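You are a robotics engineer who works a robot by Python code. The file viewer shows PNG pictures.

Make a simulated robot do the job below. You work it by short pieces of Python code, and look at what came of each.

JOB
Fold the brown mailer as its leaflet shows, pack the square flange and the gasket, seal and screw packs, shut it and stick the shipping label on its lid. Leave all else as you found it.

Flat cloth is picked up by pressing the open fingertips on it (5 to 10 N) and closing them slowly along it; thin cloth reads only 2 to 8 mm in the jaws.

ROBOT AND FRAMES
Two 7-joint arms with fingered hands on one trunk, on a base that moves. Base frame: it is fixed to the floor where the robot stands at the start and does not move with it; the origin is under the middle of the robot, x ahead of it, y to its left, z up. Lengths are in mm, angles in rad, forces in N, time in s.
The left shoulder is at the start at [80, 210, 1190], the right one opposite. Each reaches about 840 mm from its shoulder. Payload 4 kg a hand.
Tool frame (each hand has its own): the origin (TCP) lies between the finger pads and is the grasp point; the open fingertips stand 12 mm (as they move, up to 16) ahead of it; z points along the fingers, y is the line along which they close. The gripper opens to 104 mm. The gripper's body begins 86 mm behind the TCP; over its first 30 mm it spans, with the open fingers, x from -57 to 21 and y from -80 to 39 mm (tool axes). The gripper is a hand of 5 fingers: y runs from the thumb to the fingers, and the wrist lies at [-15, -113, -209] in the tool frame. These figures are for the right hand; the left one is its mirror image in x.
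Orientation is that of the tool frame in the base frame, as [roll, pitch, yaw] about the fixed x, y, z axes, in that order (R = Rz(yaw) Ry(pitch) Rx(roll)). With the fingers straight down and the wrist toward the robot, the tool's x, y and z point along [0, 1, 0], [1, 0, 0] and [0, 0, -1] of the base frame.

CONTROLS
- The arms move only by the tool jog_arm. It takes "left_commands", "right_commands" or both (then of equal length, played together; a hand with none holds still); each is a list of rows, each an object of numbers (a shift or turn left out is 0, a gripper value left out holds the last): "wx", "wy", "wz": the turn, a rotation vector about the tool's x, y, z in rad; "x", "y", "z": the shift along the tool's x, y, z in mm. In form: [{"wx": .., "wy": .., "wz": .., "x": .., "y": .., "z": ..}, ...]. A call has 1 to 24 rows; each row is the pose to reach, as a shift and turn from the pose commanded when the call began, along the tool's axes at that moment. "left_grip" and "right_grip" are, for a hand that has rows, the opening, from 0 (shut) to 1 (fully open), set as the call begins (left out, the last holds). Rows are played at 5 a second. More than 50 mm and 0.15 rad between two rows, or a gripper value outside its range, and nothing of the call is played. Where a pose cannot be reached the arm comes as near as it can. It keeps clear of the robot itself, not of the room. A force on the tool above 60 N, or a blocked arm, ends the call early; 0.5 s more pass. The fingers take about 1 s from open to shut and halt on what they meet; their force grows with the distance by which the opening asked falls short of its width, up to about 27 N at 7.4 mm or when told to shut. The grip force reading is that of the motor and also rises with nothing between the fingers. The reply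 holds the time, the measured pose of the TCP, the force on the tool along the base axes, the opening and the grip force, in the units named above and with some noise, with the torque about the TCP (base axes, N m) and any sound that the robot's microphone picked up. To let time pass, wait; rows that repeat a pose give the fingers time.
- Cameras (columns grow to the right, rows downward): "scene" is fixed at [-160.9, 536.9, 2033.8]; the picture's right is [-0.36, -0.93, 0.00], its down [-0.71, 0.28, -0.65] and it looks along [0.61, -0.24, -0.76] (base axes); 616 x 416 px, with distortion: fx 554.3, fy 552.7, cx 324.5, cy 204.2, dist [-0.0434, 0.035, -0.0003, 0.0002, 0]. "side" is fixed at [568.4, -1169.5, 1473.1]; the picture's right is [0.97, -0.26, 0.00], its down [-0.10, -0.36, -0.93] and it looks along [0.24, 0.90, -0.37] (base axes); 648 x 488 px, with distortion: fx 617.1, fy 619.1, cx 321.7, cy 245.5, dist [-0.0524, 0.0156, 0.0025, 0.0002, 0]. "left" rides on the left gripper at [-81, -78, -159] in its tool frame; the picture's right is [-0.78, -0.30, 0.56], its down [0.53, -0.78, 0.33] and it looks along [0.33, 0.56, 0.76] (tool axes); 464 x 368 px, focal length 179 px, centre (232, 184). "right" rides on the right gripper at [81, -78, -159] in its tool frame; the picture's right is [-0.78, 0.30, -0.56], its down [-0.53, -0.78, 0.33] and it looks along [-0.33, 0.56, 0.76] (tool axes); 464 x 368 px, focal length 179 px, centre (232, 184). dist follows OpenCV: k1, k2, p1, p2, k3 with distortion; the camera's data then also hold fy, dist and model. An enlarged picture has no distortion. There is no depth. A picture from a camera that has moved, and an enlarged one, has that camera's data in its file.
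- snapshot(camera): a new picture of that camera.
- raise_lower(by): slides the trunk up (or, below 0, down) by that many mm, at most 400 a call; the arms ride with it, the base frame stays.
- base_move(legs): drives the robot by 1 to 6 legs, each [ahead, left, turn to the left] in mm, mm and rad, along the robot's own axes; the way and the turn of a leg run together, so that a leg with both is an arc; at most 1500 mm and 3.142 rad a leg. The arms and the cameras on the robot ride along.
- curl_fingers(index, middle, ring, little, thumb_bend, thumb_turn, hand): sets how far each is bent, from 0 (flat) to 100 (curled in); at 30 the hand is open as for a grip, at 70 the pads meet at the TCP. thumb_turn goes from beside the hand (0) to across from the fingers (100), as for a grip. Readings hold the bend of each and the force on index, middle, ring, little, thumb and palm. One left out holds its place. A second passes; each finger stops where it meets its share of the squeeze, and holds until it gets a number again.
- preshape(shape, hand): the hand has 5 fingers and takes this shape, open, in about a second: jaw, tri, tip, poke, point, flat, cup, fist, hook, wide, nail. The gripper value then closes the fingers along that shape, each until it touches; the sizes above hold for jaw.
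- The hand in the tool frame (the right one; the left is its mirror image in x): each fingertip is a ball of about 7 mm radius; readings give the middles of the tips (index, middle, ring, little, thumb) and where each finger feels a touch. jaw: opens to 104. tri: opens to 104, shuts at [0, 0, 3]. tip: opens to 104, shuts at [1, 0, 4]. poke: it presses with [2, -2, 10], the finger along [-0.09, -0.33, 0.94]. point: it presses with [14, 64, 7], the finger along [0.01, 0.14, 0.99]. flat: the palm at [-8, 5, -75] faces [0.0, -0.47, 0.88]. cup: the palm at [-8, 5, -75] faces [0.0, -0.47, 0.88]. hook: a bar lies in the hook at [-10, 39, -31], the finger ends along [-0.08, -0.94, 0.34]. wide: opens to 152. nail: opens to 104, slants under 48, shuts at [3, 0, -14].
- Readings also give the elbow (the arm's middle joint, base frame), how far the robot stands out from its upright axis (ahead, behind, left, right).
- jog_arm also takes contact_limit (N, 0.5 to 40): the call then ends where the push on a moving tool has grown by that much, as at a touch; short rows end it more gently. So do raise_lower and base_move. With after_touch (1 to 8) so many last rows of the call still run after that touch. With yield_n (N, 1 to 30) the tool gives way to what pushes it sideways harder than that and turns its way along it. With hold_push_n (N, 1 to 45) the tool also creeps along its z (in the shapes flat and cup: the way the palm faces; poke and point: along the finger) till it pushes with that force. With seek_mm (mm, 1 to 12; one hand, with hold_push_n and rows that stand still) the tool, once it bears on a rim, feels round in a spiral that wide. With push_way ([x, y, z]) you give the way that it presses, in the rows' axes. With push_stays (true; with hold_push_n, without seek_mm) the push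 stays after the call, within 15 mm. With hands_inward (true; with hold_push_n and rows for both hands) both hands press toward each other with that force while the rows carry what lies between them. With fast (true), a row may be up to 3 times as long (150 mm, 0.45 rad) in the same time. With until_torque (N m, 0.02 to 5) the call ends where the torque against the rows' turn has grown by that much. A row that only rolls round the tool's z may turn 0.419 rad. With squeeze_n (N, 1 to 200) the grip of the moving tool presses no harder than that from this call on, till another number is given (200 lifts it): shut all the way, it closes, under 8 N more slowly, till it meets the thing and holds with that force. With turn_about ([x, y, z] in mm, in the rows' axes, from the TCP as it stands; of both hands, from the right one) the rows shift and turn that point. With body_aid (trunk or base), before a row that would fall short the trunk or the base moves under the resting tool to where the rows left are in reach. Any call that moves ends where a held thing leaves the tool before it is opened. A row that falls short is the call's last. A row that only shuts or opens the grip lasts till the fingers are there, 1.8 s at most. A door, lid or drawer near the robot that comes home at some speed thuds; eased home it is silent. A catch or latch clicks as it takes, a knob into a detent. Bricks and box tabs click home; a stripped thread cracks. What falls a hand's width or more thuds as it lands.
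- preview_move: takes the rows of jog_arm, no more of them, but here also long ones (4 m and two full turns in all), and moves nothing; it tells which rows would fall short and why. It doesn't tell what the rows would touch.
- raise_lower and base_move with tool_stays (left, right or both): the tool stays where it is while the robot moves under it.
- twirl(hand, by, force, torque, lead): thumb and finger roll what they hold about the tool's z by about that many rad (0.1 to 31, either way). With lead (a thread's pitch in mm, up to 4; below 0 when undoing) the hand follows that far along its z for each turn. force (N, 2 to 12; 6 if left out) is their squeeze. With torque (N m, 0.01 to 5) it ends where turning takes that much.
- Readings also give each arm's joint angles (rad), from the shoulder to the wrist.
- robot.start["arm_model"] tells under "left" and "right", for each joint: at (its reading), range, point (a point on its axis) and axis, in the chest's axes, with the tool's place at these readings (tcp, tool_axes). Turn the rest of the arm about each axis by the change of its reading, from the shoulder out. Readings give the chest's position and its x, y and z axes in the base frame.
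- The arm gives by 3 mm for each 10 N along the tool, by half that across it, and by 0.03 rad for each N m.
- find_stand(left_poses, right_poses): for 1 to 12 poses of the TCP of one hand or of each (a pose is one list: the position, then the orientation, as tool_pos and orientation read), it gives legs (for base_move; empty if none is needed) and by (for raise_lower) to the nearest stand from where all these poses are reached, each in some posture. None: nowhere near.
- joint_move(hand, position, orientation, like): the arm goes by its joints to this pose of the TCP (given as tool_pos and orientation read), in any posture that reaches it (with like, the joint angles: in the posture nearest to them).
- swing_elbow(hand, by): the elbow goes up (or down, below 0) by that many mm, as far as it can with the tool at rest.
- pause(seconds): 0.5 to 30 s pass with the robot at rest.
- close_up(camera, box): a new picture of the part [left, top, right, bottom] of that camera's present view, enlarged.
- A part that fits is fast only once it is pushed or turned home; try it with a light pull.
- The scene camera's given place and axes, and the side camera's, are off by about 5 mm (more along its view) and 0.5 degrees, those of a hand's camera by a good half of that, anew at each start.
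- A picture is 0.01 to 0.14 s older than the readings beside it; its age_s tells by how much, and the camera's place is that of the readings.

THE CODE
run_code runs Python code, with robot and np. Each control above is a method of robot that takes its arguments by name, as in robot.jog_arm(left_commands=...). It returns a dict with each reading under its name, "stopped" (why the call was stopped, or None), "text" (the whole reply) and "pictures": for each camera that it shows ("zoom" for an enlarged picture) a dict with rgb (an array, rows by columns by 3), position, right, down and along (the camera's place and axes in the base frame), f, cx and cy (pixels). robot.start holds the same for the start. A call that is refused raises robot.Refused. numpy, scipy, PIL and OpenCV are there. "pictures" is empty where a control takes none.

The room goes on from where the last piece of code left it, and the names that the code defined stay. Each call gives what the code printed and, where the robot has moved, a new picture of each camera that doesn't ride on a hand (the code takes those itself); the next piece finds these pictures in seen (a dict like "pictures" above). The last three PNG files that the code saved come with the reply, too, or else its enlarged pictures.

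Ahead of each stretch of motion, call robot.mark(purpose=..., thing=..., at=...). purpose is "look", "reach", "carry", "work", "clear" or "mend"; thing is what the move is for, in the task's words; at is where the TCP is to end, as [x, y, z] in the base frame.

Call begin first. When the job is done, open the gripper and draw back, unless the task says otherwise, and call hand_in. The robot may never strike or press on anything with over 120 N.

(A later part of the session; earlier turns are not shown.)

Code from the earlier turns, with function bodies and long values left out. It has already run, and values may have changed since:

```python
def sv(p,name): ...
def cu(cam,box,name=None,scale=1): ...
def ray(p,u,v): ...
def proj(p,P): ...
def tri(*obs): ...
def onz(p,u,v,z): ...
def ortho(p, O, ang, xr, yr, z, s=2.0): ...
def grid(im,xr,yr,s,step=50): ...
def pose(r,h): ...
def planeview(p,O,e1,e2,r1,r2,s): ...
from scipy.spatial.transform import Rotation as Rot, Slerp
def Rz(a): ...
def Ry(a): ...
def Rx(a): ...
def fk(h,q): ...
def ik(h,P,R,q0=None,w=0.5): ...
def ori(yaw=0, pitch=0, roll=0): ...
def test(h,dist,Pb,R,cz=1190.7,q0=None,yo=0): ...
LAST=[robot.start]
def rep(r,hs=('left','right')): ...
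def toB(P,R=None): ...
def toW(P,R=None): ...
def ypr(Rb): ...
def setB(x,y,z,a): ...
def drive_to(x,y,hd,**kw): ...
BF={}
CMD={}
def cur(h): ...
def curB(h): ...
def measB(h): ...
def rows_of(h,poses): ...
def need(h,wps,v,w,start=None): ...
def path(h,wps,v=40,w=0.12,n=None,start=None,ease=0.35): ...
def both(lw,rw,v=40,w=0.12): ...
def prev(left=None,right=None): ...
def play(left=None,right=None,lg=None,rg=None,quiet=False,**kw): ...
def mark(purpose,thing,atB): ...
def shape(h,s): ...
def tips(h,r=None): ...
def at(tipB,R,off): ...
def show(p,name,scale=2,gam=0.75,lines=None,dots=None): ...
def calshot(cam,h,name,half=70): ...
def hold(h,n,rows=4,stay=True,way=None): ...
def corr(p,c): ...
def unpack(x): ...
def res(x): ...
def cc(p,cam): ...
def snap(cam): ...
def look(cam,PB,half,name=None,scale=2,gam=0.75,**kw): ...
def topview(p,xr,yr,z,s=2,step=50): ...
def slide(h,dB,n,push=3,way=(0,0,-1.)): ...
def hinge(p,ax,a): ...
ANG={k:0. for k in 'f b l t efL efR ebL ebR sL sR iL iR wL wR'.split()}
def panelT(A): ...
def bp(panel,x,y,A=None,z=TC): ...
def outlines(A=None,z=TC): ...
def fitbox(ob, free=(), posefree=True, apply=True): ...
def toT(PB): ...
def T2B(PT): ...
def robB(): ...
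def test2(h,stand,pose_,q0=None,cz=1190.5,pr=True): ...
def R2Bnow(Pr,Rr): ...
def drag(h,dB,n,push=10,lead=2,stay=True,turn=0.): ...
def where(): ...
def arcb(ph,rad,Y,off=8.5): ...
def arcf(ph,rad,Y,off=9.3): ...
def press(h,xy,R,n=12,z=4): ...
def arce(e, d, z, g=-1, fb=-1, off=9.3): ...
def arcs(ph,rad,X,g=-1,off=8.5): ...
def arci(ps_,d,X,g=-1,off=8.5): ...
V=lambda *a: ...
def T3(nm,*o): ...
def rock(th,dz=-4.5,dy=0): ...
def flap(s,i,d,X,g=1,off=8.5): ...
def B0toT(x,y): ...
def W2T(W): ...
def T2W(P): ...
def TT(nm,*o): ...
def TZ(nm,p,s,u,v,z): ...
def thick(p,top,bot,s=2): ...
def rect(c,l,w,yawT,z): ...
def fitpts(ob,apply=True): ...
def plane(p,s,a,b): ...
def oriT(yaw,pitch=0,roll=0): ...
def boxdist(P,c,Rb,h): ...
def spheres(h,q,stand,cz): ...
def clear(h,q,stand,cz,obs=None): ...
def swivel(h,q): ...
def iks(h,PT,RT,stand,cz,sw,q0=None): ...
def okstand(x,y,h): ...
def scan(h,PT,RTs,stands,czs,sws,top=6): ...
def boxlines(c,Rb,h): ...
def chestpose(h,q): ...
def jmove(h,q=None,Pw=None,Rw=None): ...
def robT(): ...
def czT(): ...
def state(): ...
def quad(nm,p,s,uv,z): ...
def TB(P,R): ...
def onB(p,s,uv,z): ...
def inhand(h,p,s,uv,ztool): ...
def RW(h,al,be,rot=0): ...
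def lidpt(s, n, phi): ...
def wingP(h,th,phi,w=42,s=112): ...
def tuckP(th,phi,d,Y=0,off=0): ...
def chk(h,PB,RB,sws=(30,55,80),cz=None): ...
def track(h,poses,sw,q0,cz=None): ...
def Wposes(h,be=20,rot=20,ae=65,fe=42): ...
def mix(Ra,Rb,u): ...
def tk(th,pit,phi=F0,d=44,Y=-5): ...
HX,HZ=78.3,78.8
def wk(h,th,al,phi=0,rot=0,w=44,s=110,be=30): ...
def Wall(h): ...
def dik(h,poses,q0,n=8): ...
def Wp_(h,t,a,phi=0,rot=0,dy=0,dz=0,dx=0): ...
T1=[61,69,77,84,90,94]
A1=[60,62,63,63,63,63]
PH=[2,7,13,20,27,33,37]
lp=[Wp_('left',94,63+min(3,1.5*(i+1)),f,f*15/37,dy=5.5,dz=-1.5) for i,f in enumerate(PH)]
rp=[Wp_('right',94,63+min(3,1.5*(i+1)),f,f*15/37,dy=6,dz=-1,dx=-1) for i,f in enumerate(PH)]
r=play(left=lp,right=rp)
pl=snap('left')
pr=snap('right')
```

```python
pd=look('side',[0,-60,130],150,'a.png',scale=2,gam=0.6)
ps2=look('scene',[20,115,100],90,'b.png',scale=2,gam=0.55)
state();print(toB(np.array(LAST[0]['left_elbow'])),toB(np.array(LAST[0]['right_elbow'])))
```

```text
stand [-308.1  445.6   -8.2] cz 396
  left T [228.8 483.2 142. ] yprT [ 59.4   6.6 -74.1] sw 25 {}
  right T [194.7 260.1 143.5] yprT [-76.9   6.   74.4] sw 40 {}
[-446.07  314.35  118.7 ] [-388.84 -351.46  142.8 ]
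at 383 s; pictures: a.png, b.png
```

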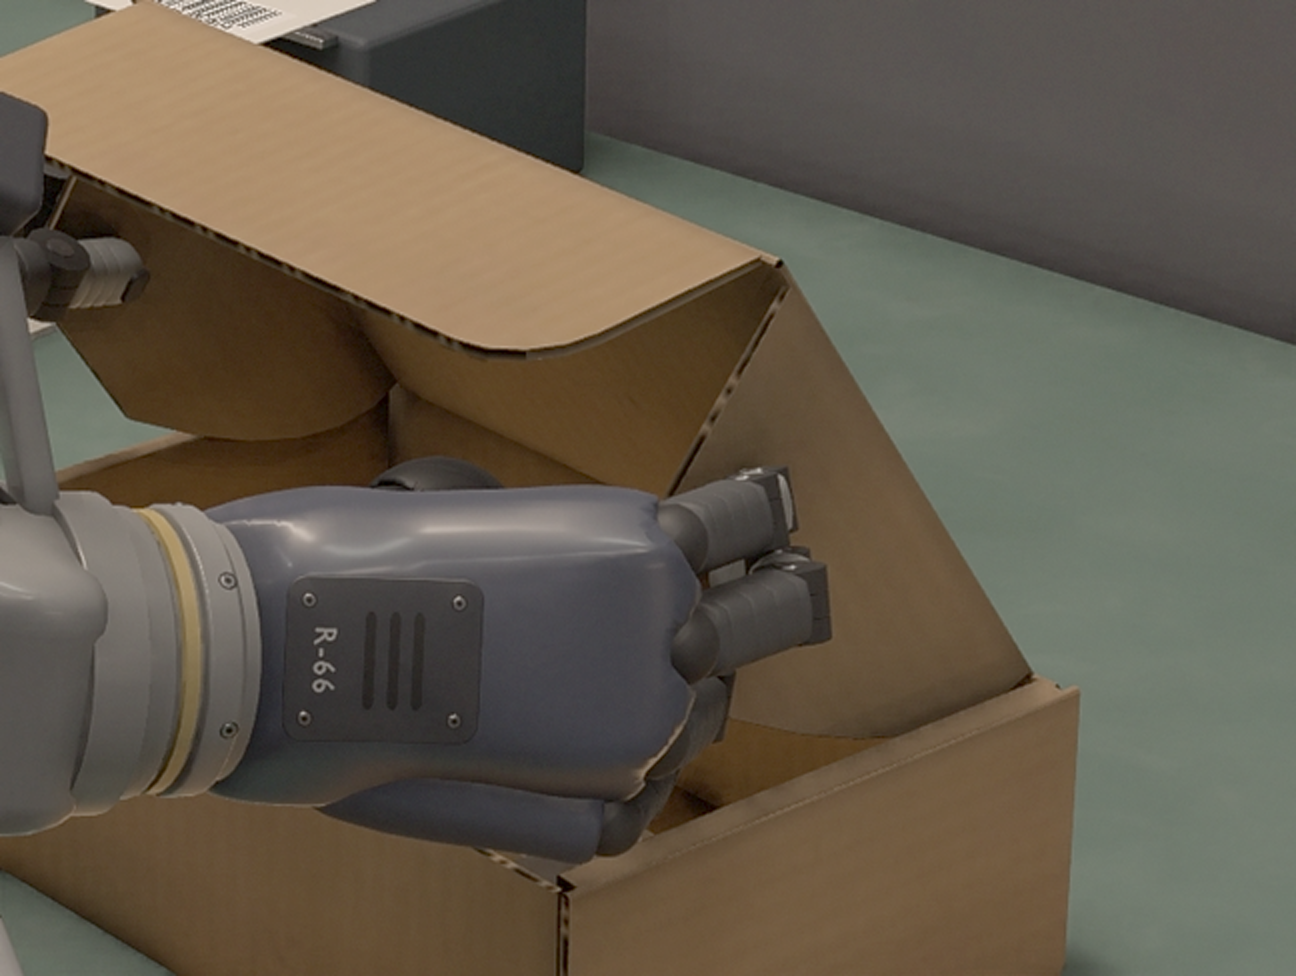

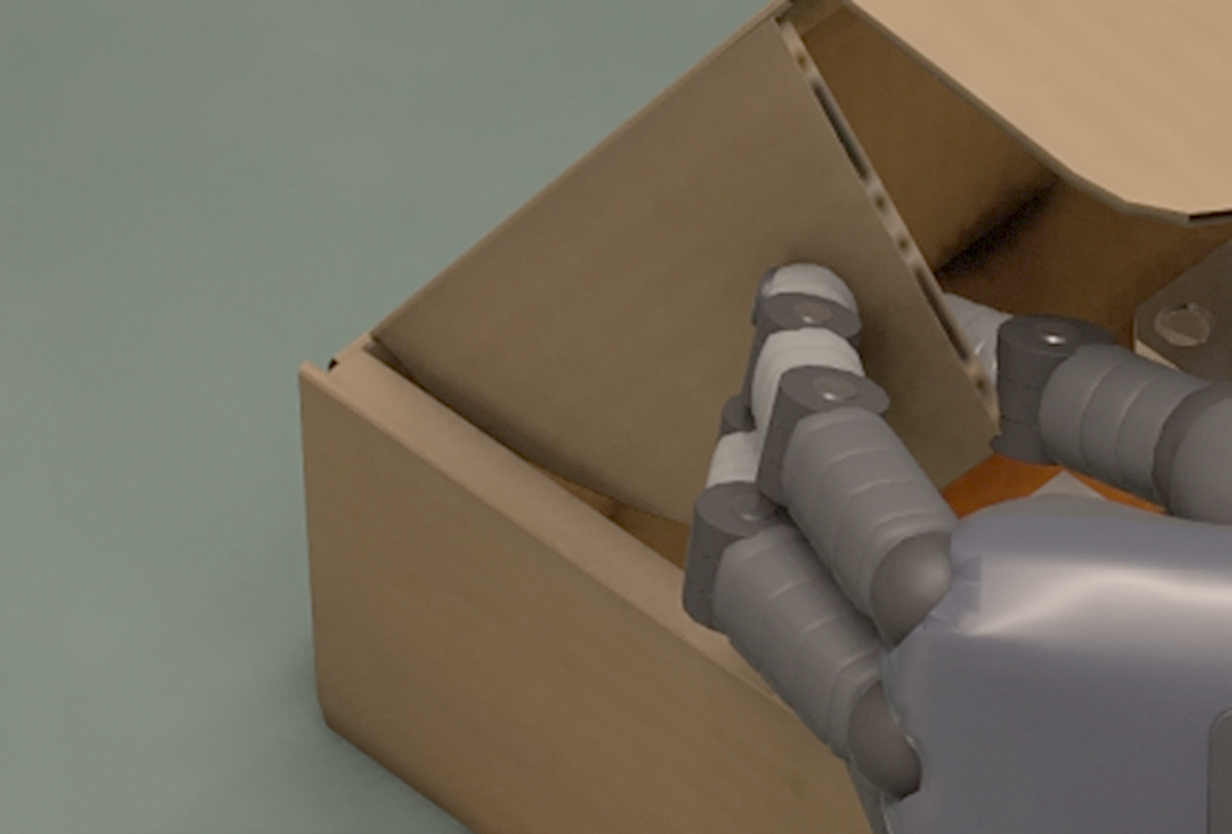

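```python
PH=[40,43.5,46]
lp=[Wp_('left',94,66,f,15+(f-37)*0.3,dy=4,dz=-1) for f in PH];rp=[Wp_('right',94,66,f,15+(f-37)*0.3,dy=4,dz=-0.5,dx=-1) for f in PH]
prev(left=lp,right=rp)
r=play(left=lp,right=rp)
TIP={'left':np.array([[-9,6.5,4],[9,6.5,4],[0,-7,3.]]),'right':np.array([[9,6.5,4],[-9,6.5,4],[0,-7,3.]])}
def onplane(h,R,Pc,nrm,gap=0):
    "TCP so that the foremost fingertip ball touches the card (mid-plane point Pc, outward normal nrm)"
    T_=TIP[h]@R.T;dn=T_@nrm;wgt=np.exp(-(dn-dn.min())/2);c=(T_*wgt[:,None]).sum(0)/wgt.sum();c=c+nrm*(dn.min()-c@nrm)
    return Pc+nrm*(1.3+6.8+gap)-c
def lidN(phi): f=np.radians(phi);return V(np.cos(f),0,np.sin(f))
def onlid(phi,R,s=90,Y=35,gap=0):
    x,z=lidpt(s,0,phi);return (onplane('left',R,V(x,Y,z),lidN(phi),gap),R)
def ontuck(phi,th,d,R,Y=10,gap=0):
    return (onplane('right',R,tuckP(th,phi,d,Y),lidN(phi+th),gap),R)
RLd=RW('left',-45,65);RTk=ori(5,48)
HL=onlid(42,RLd,gap=28);HR=ontuck(42,65,54,RTk,gap=28)
print(HL[0],HR[0])
Pl,Rl_=curB('left');Pr,Rr_=curB('right');print(Pl,Pr,Rot.from_matrix(Rl_.T@RLd).magnitude(),Rot.from_matrix(Rr_.T@RTk).magnitude())
```

```text
preview: every row is in reach
left fingertips at the last pose, as now bent (base frame): [[847.0, 137.0, 930.0], [842.0, 136.0, 913.0], [772.0, 125.0, 912.0], [763.0, 125.0, 902.0], [843.0, 120.0, 921.0]]
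right fingertips at the last pose, as now bent (base frame): [[941.0, -69.0, 934.0], [939.0, -72.0, 916.0], [882.0, -119.0, 915.0], [878.0, -124.0, 904.0], [927.0, -61.0, 922.0]]
t 384.4 stopped: None
  left B [-37.1 115.5 123.9] ypr [ 68.2   7.6 -77. ] F [-2.8  5.9  4.2] w 1.6 gf 12.4 ff [9.5, 7.5, 0.1, 0.0, 11.5, 0.0]
  right B [ -38.4 -112.6  126.4] ypr [-68.4   6.8  76.9] F [-2.3 -5.9  2.1] w 0.1 gf 12.1 ff [11.8, 5.6, 0.0, 0.0, 11.3, 0.1]
[ 50.59  32.46 172.73] [-86.17  10.23 219.62]
[-35.53 107.66 122.39] [ -36.53 -107.66  122.89] 2.035388718102417 1.4021794231910876
at 384 s; pictures: scene, side
```

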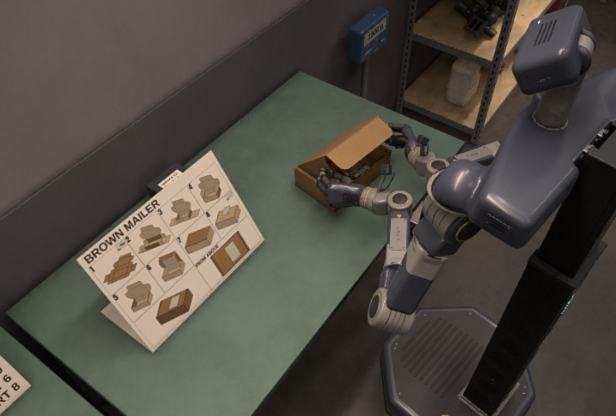

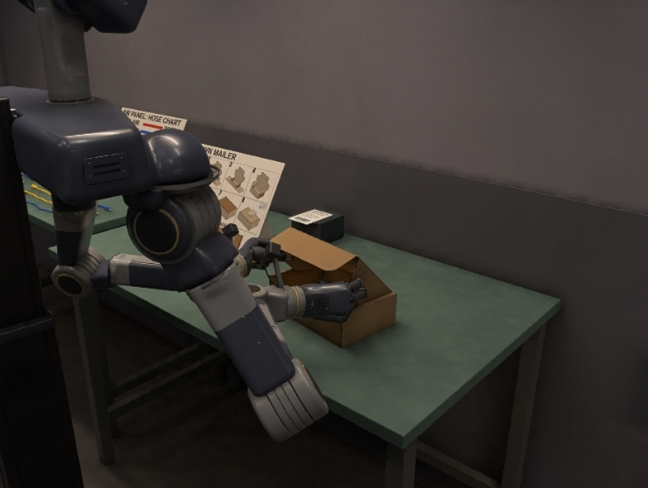

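```python
def handS(h,w=23):
    m=1 if h=='right' else -1;a=w/2;S=[]
    for x in (9,-9):
        S+=[(x,7+a,4,7.5),(x*1.1,20+a*0.8,-16,9),(x*1.2,32+a*0.5,-42,10),(x*1.3,30,-85,12)]
    S+=[(0,-7-a,3,7.5),(0,-19-a*0.7,-18,10),(0,-32-a*0.4,-48,12),(0,-48,-72,18),(-26,22,-42,10),(-42,18,-48,10),(-26,-3,-48,9),(-40,-3,-55,9),(-45,22,-88,13)]
    S+=[(0,-60,-110,24),(-30,-55,-110,24),(0,-15,-100,22),(-32,-15,-100,24),(-15,-75,-150,42),(-15,-113,-209,58),(86,-86,-170,27)]
    S=np.array(S,float);S[:,0]*=m;return S
def panels(phi,th):
    def Ry_(a): return Rot.from_rotvec([0,-np.radians(a),0]).as_matrix()
    Pn={};x,z=lidpt(77.5,0,phi);Pn['lid']=(V(x,0,z),Ry_(phi),V(1.3,114.5,78))
    Pn['tuck']=(tuckP(th,phi,35.5),Ry_(phi+th),V(1.3,109.5,35.5))
    for m in (1,-1):
        x,z=lidpt(85,34,phi);Pn['wing%d'%m]=(V(x,m*115,z),Ry_(phi),V(34,2,42))
    Pn['box']=(V(0,0,39.5),np.eye(3),V(80,126.5,39.5));Pn['table']=(V(100,0,-20),np.eye(3),V(335,600,20))
    return Pn
def gaps(h,pose_,Pn,w=23,lim=12):
    S=handS(h,w);C=pose_[0]+S[:,:3]@pose_[1].T;o={}
    for k,(c,Rb,hh) in Pn.items():
        d=boxdist(C,c,Rb,hh)-S[:,3]
        if d.min()<lim: o[k]=(round(d.min()),int(d.argmin()))
    return o
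def hh_gap(a,b,w=23):
    Sa=handS('left',w);Sb=handS('right',w);A=a[0]+Sa[:,:3]@a[1].T;Bq=b[0]+Sb[:,:3]@b[1].T
    return (np.linalg.norm(A[:,None]-Bq[None],axis=2)-Sa[:,3][:,None]-Sb[:,3][None]).min()
Pn=panels(43,65)
HL=onlid(43,RLd,gap=30);HR=ontuck(43,65,54,RTk,gap=30)
l0=(V(-37,115,124),Rl_);r0=(V(-38,-114,125),Rr_)
lp=[l0,l0]+path('left',[(V(-76,121,122),Rl_)],n=2,start=l0,ease=0)
lp+=path('left',[(V(-82,172,140),mix(Rl_,RLd,0.14)),(V(-45,185,205),mix(Rl_,RLd,0.5)),(V(22,110,222),mix(Rl_,RLd,0.85)),HL],n=18,start=lp[-1],ease=0.12)
rp=[r0,r0]+path('right',[(V(-77,-119,123),Rr_)],n=2,start=r0,ease=0)
rp+=path('right',[(V(-122,-135,135),mix(Rr_,RTk,0.12)),(V(-140,-95,200),mix(Rr_,RTk,0.55)),(V(-115,-25,222),mix(Rr_,RTk,0.88)),HR],n=18,start=rp[-1],ease=0.12)
prev(left=lp,right=rp)
print(max(Rot.from_matrix(a[1].T@b[1]).magnitude() for a,b in zip(lp,lp[1:])),max(np.linalg.norm(a[0]-b[0]) for a,b in zip(lp,lp[1:])))
for a,b in zip(lp,rp): print(a[0].round(0),gaps('left',a,Pn),b[0].round(0),gaps('right',b,Pn),round(hh_gap(a,b)))
```

```text
preview: every row is in reach
left fingertips at the last pose, as now bent (base frame): [[954.0, 86.0, 973.0], [957.0, 101.0, 965.0], [964.0, 146.0, 1021.0], [967.0, 159.0, 1021.0], [940.0, 100.0, 971.0]]
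right fingertips at the last pose, as now bent (base frame): [[836.0, 29.0, 1024.0], [845.0, 13.0, 1022.0], [801.0, -32.0, 1061.0], [804.0, -44.0, 1063.0], [831.0, 14.0, 1012.0]]
0.11977801921343463 38.51814140238234
[-37. 115. 124.] {'wing1': (4, 0)} [ -38. -114.  125.] {'wing-1': (3, 0)} 60
[-37. 115. 124.] {'wing1': (4, 0)} [ -38. -114.  125.] {'wing-1': (3, 0)} 60
[-56. 118. 123.] {'wing1': (7, 8)} [ -58. -116.  124.] {'wing-1': (6, 0)} 65
[-76. 121. 122.] {} [ -77. -119.  123.] {'wing-1': (11, 0)} 71
[-79. 144. 128.] {} [-100. -128.  128.] {} 128
[-82. 165. 135.] {} [-119. -134.  133.] {} 180
[-82. 173. 142.] {} [-125. -135.  139.] {} 204
[-80. 177. 152.] {} [-129. -132.  148.] {} 214
[-75. 180. 164.] {} [-133. -129.  157.] {} 223
[-69. 182. 177.] {} [-135. -123.  167.] {} 231
[-61. 184. 188.] {} [-137. -117.  177.] {} 238
[-53. 185. 198.] {} [-139. -109.  186.] {} 245
[-45. 185. 205.] {} [-140. -102.  195.] {} 251
[-36. 182. 209.] {} [-140.  -94.  201.] {} 255
[-25. 174. 213.] {} [-139.  -85.  206.] {} 254
[-14. 161. 217.] {} [-135.  -73.  212.] {} 236
[ -2. 146. 220.] {} [-131.  -61.  216.] {} 213
[ 10. 129. 221.] {} [-125.  -48.  220.] {} 190
[ 21. 112. 222.] {} [-119.  -34.  222.] {} 168
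[ 31.  90. 215.] {} [-112.  -20.  222.] {} 146
[ 41.  62. 196.] {} [-102.   -5.  221.] {} 123
[ 50.  32. 174.] {} [-89.  10. 219.] {} 102
at 384 s; pictures: scene, side
```

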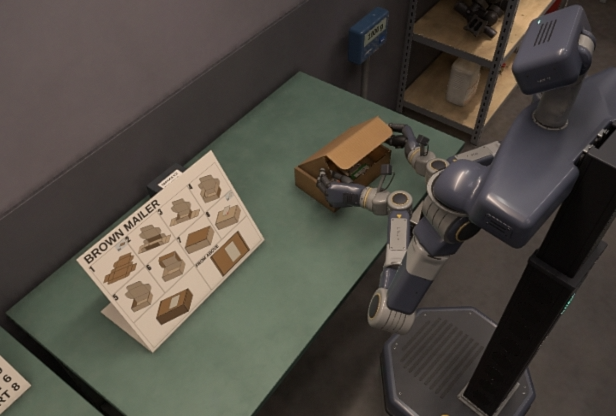

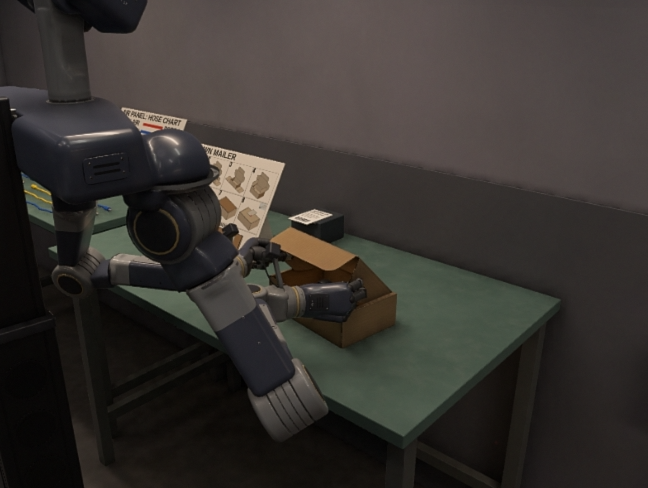

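```python
mark('clear','wings of the mailer lid',lp[6][0])
r=play(left=lp[:7],right=rp[:7],lg=0.23,rg=0.23,squeeze_n=200)
pd=look('side',[0,0,110],190,'a.png',scale=2,gam=0.6,lines=outlines(dict(ANG,wL=88,wR=88,t=65,l=43)))
ps=look('scene',[0,0,100],210,'b.png',scale=2,gam=0.6,lines=outlines(dict(ANG,wL=88,wR=88,t=65,l=43)))
```

```text
t 386.5 stopped: None
  left B [-81.  174.7 142.6] ypr [ 50.1  13.2 -69.1] F [-0.1  0.2 -0.1] w 26.0 gf 0.0 ff [0.1, 0.0, 0.0, 0.1, 0.0, 0.1]
  right B [-125.3 -135.2  140.7] ypr [-61.6  17.4  70.1] F [ 0.   0.1 -0.3] w 23.9 gf 0.0 ff [0.0, 0.1, 0.0, 0.0, 0.0, 0.1]
at 386 s; pictures: scene, side, a.png, b.png
```

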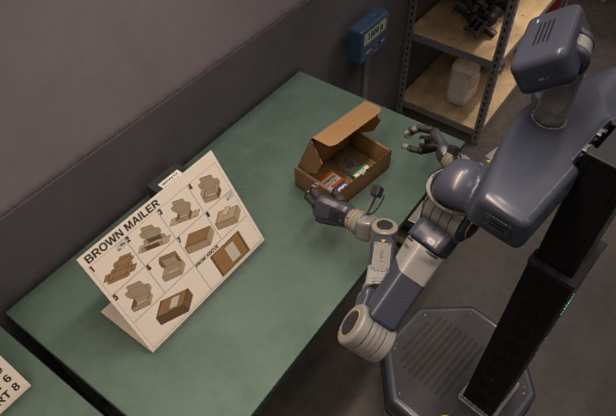

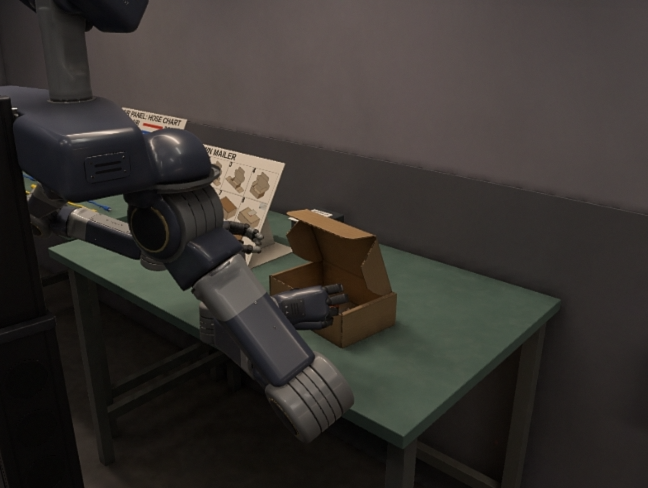

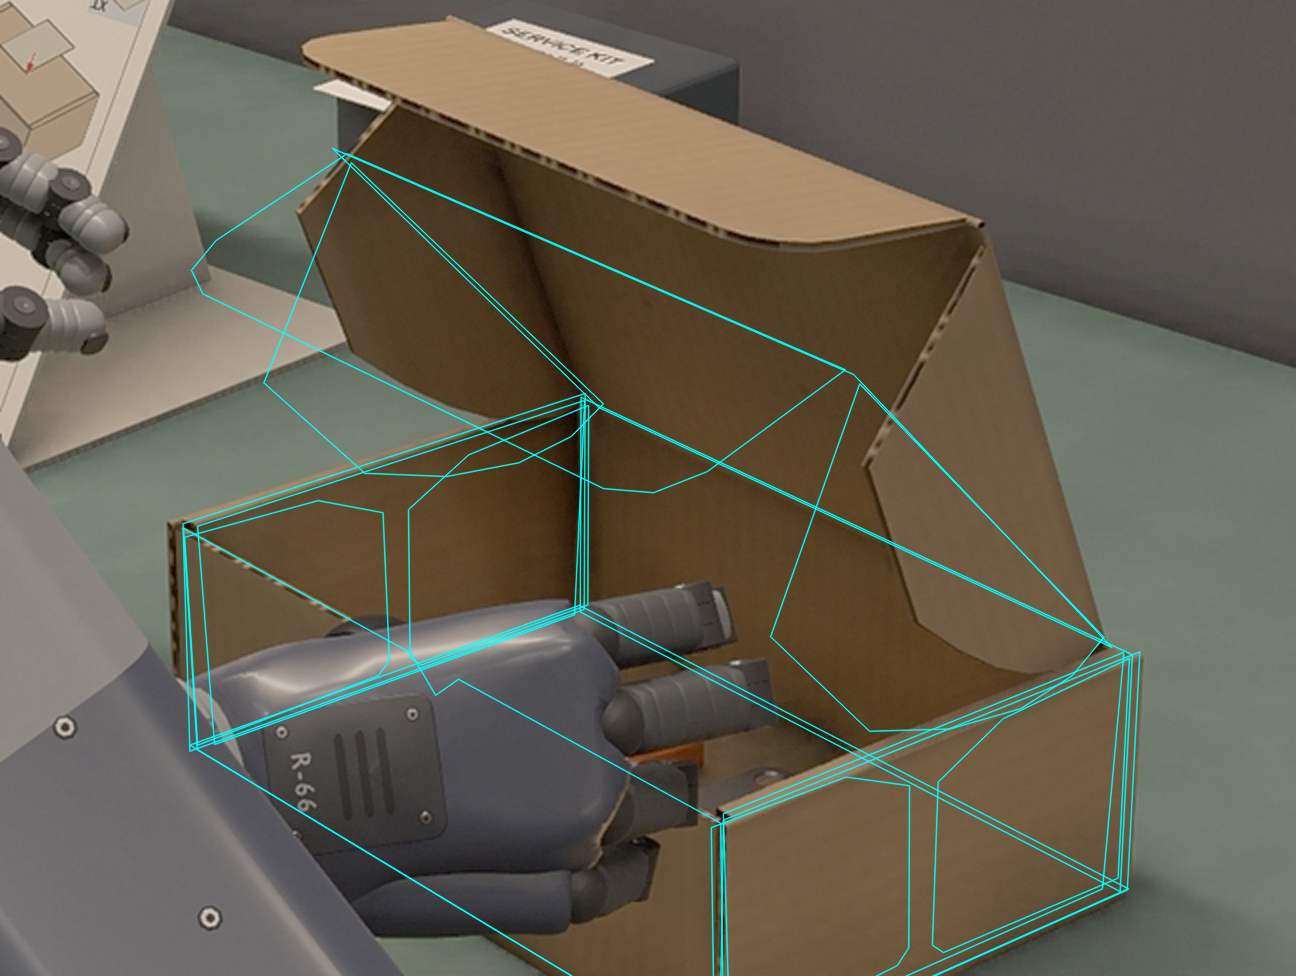

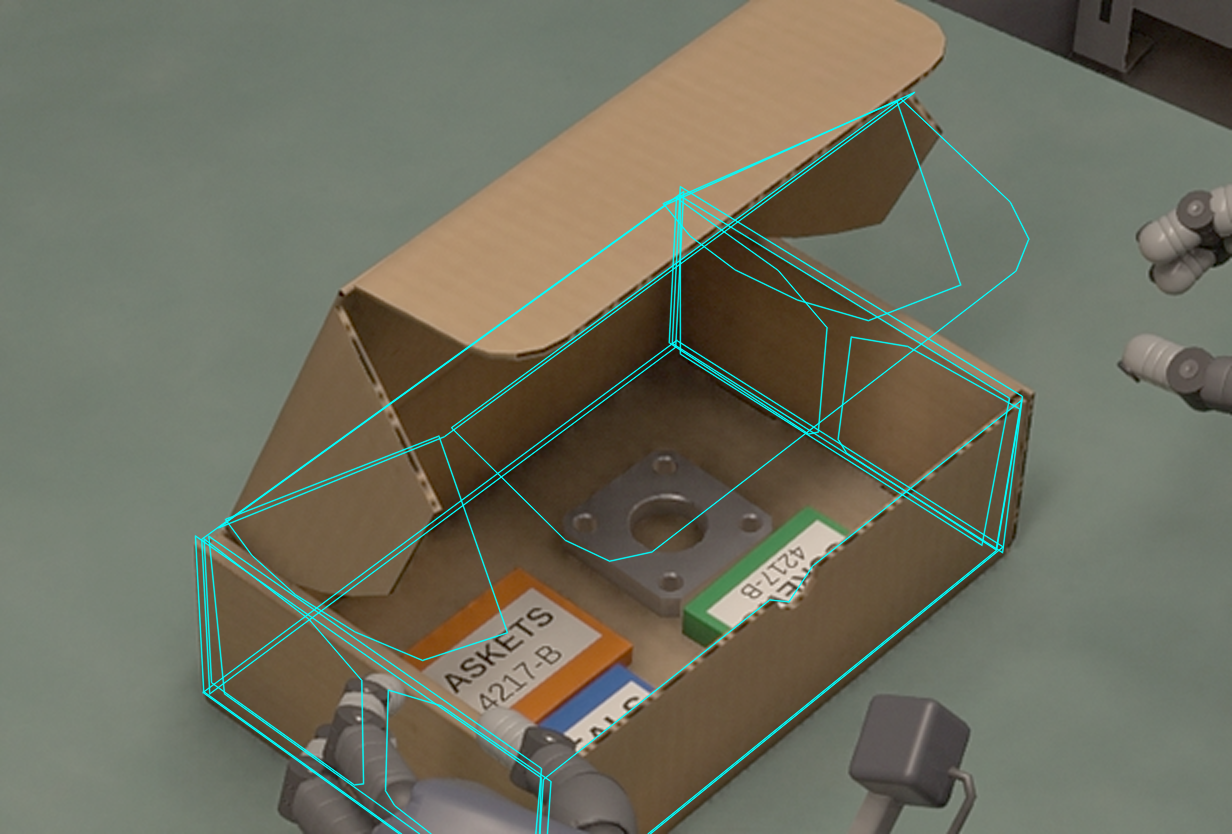

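```python
a=T3('lid top R',(pd,2,984,223),(pd,2,984,223)) if False else None
a=T3('lid top L',(pd,2,451,18),(ps,2,341,294));print('phi',np.degrees(np.arctan2(HX-a[0],a[2]-HZ)),np.hypot(HX-a[0],a[2]-HZ))
b=T3('wing L corner',(pd,2,297,211),(ps,2,438,510));c=T3('wing R corner',(pd,2,866,465),(ps,2,941,132))
b2_=T3('wing L low',(pd,2,352,351),(ps,2,390,595));c2=T3('wing R low',(pd,2,917,623),(ps,2,882,223))
T3('FRtop',(pd,2,724,822),(ps,2,1035,395));T3('BLtop',(pd,2,578,393),(ps,2,199,541));T3('BRtop',(pd,2,1142,657),(pd,2,1142,657)) if False else None
ANG.update(wL=84,wR=84,t=64,l=19)
show(pd,'a.png',scale=2,gam=0.6,lines=outlines(ANG))
ps2=look('scene',[50,115,95],70,'b.png',scale=2,gam=0.55)
pd2=look('side',[50,-115,95],70,'c.png',scale=2,gam=0.55)
```

```text
lid top L [ 17.5 113.8 222.2] [0.4, 0.4]
phi 22.96772195540792 155.7580508412545
wing L corner [-34.1 123.9 169.4] [0.1, 0.1]
wing R corner [ -32.5 -125.4  169.4] [0.0, 0.0]
wing L low [-13.5 125.  117.6] [0.2, 0.2]
wing R low [ -11.5 -125.1  116.2] [0.2, 0.2]
FRtop [ -82.9 -126.7   79.9] [0.6, 0.6]
BLtop [ 77.5 124.4  79. ] [0.4, 0.4]
at 386 s; pictures: a.png, b.png, c.png
```

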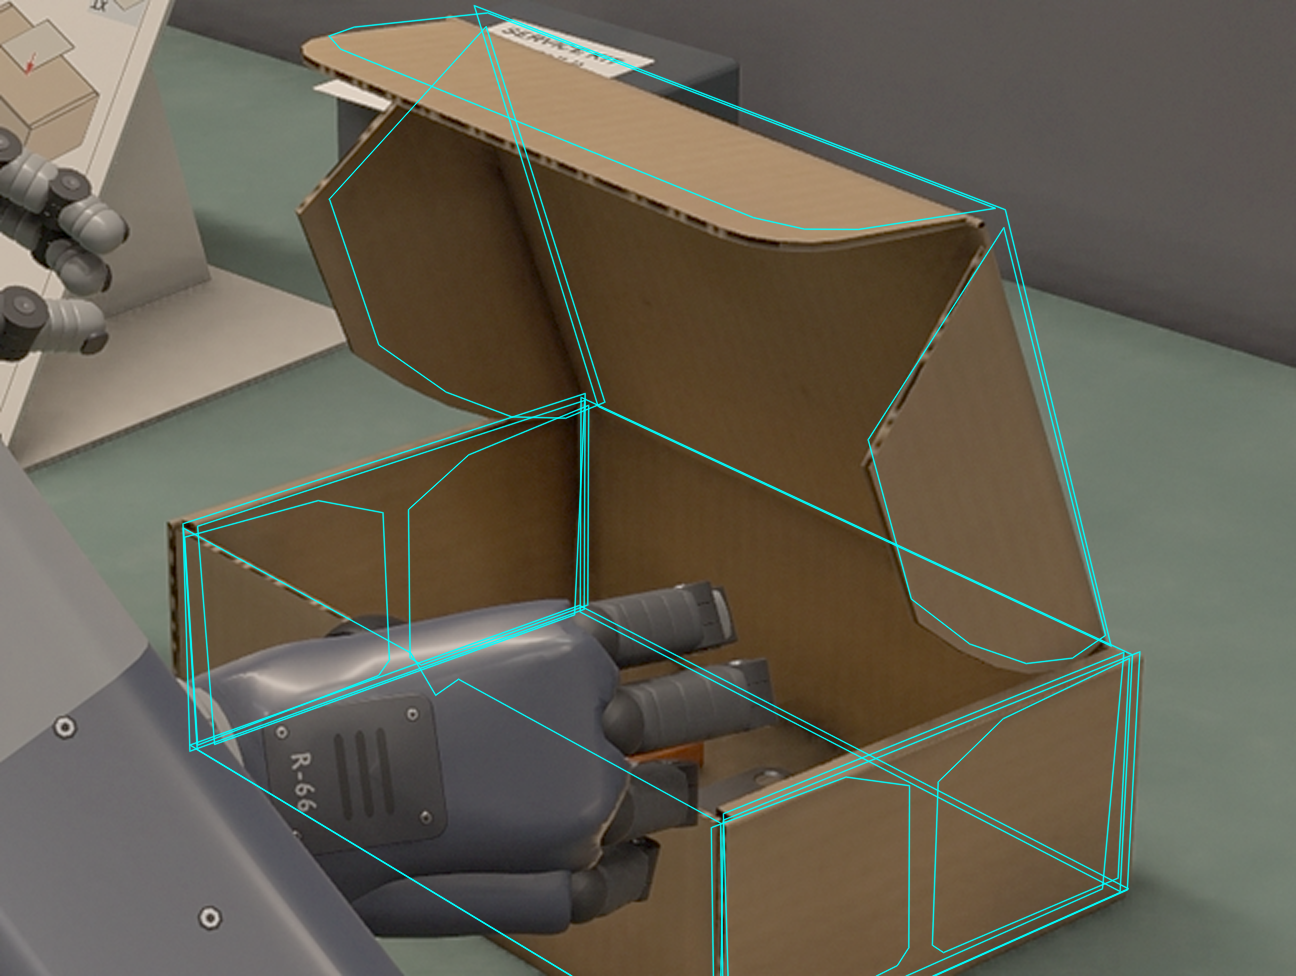

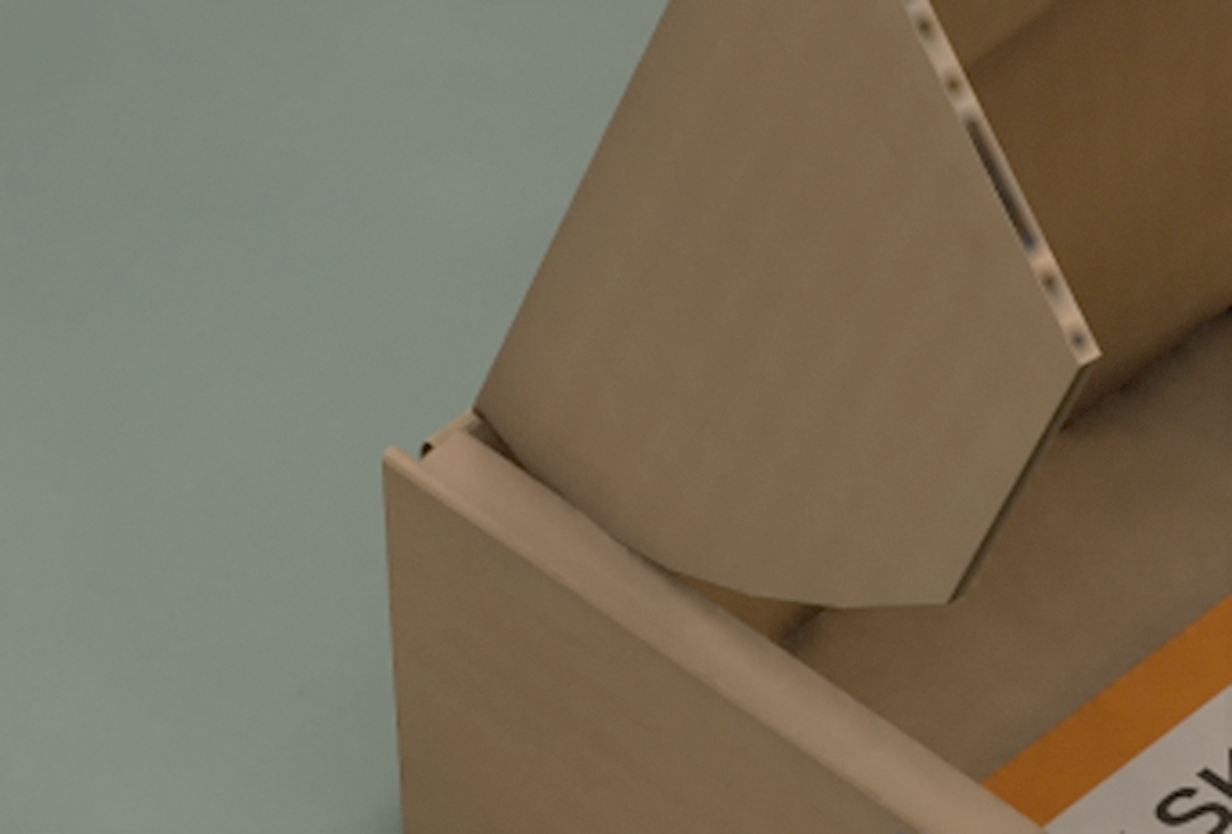

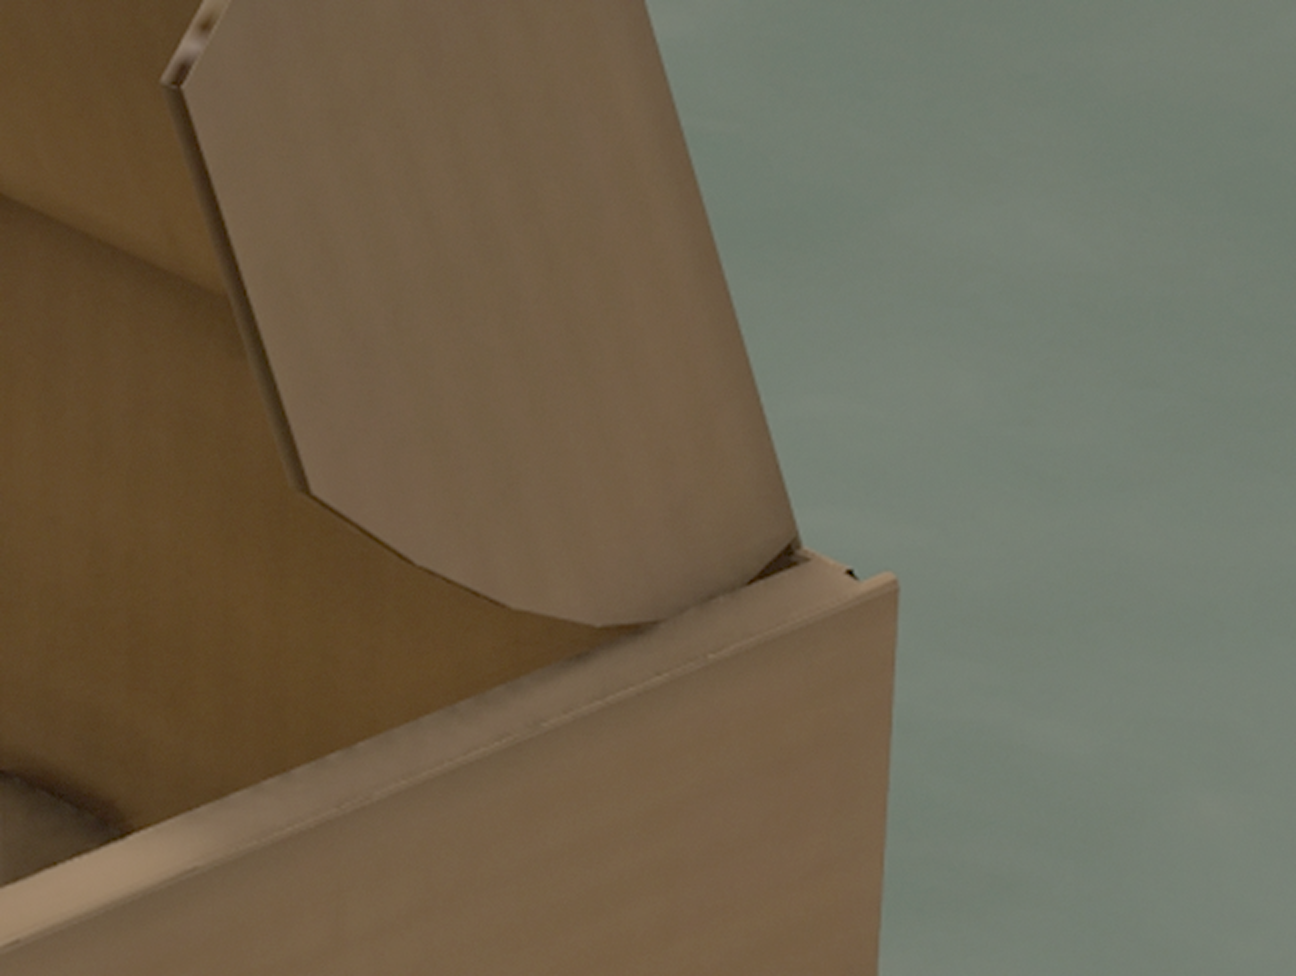

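```python
import inspect
state()
for h in ('left','right'):
    P,R=measB(h);print(h,P.round(1),CMD.get(h) is not None)
ANG['l']=22.5;ANG['wL']=ANG['wR']=81
pS=look('scene',V(0,0,90),230,'a.png',scale=2,lines=outlines(ANG))
pD=look('side',V(0,0,90),230,'b.png',scale=2,lines=outlines(ANG))
print(type(pS))
```

```text
stand [-308.   445.6   -8.2] cz 397
  left T [186.7 550.9 142.6] yprT [ 41.5  13.2 -69.1] sw 69 {}
  right T [ 96.5 251.1 140.7] yprT [-70.2  17.4  70.1] sw 49 {}
left [-81.  174.7 142.6] True
right [-125.3 -135.2  140.7] True
<class 'dict'>
at 386 s; pictures: a.png, b.png
```

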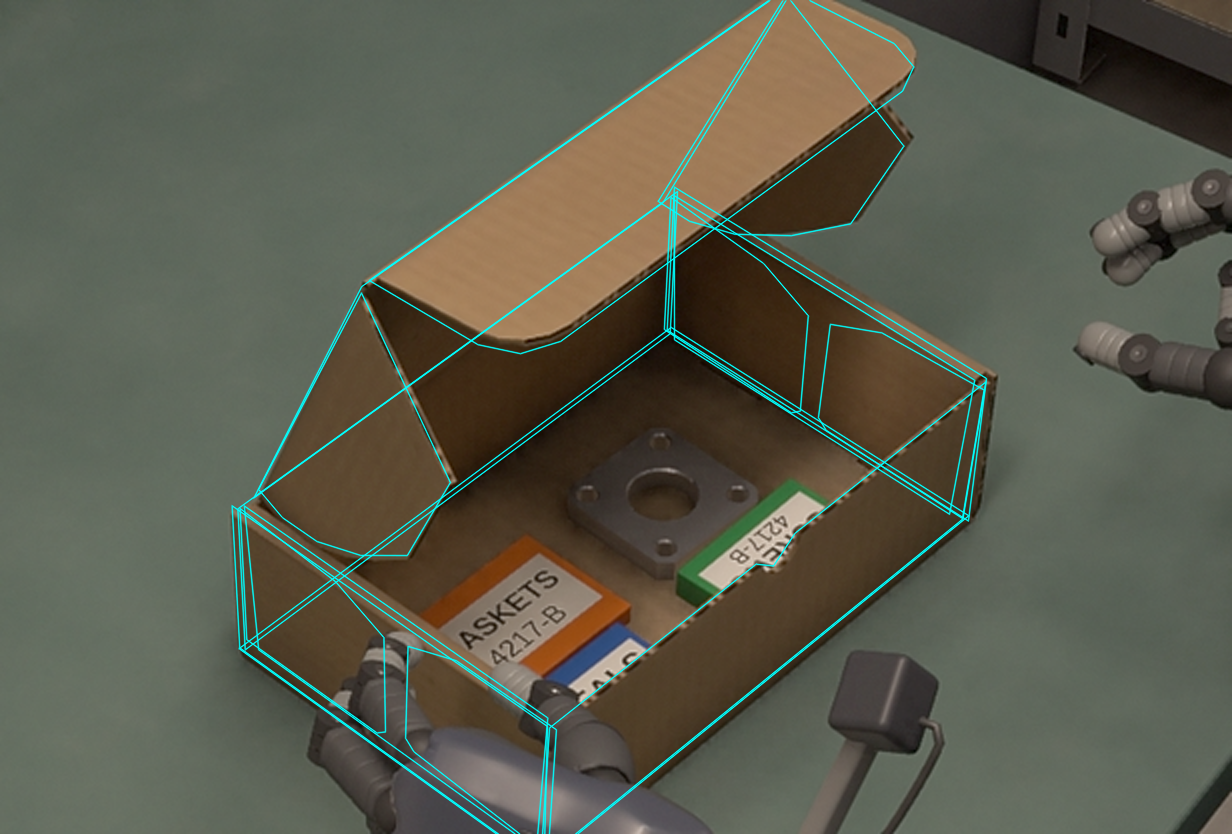

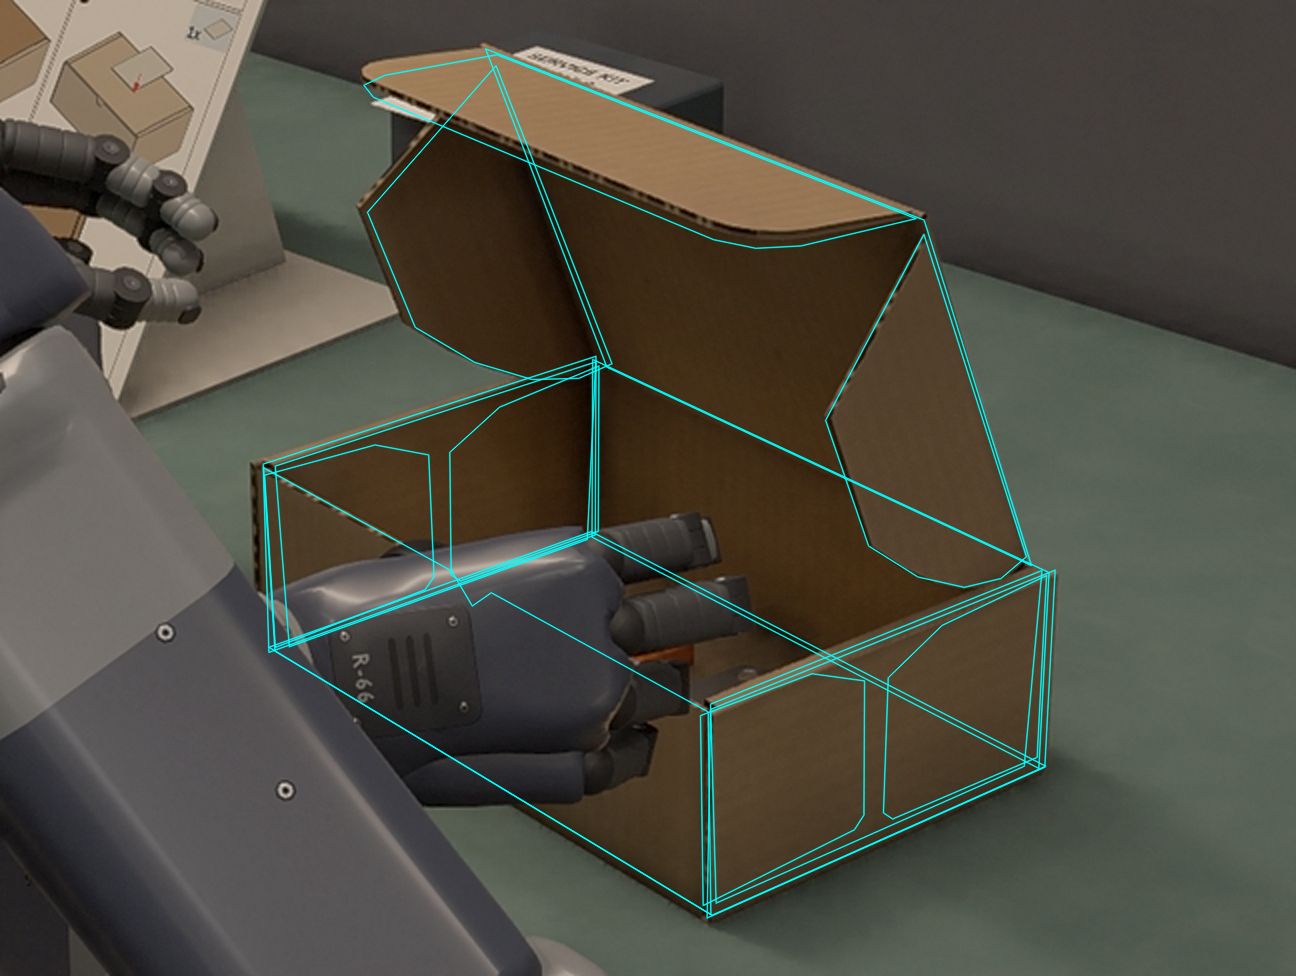

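```python
pS=look('scene',V(0,0,60),200,'a.png',scale=2)
pD=look('side',V(0,0,60),200,'b.png',scale=2)
```

```text
at 386 s; pictures: a.png, b.png
```

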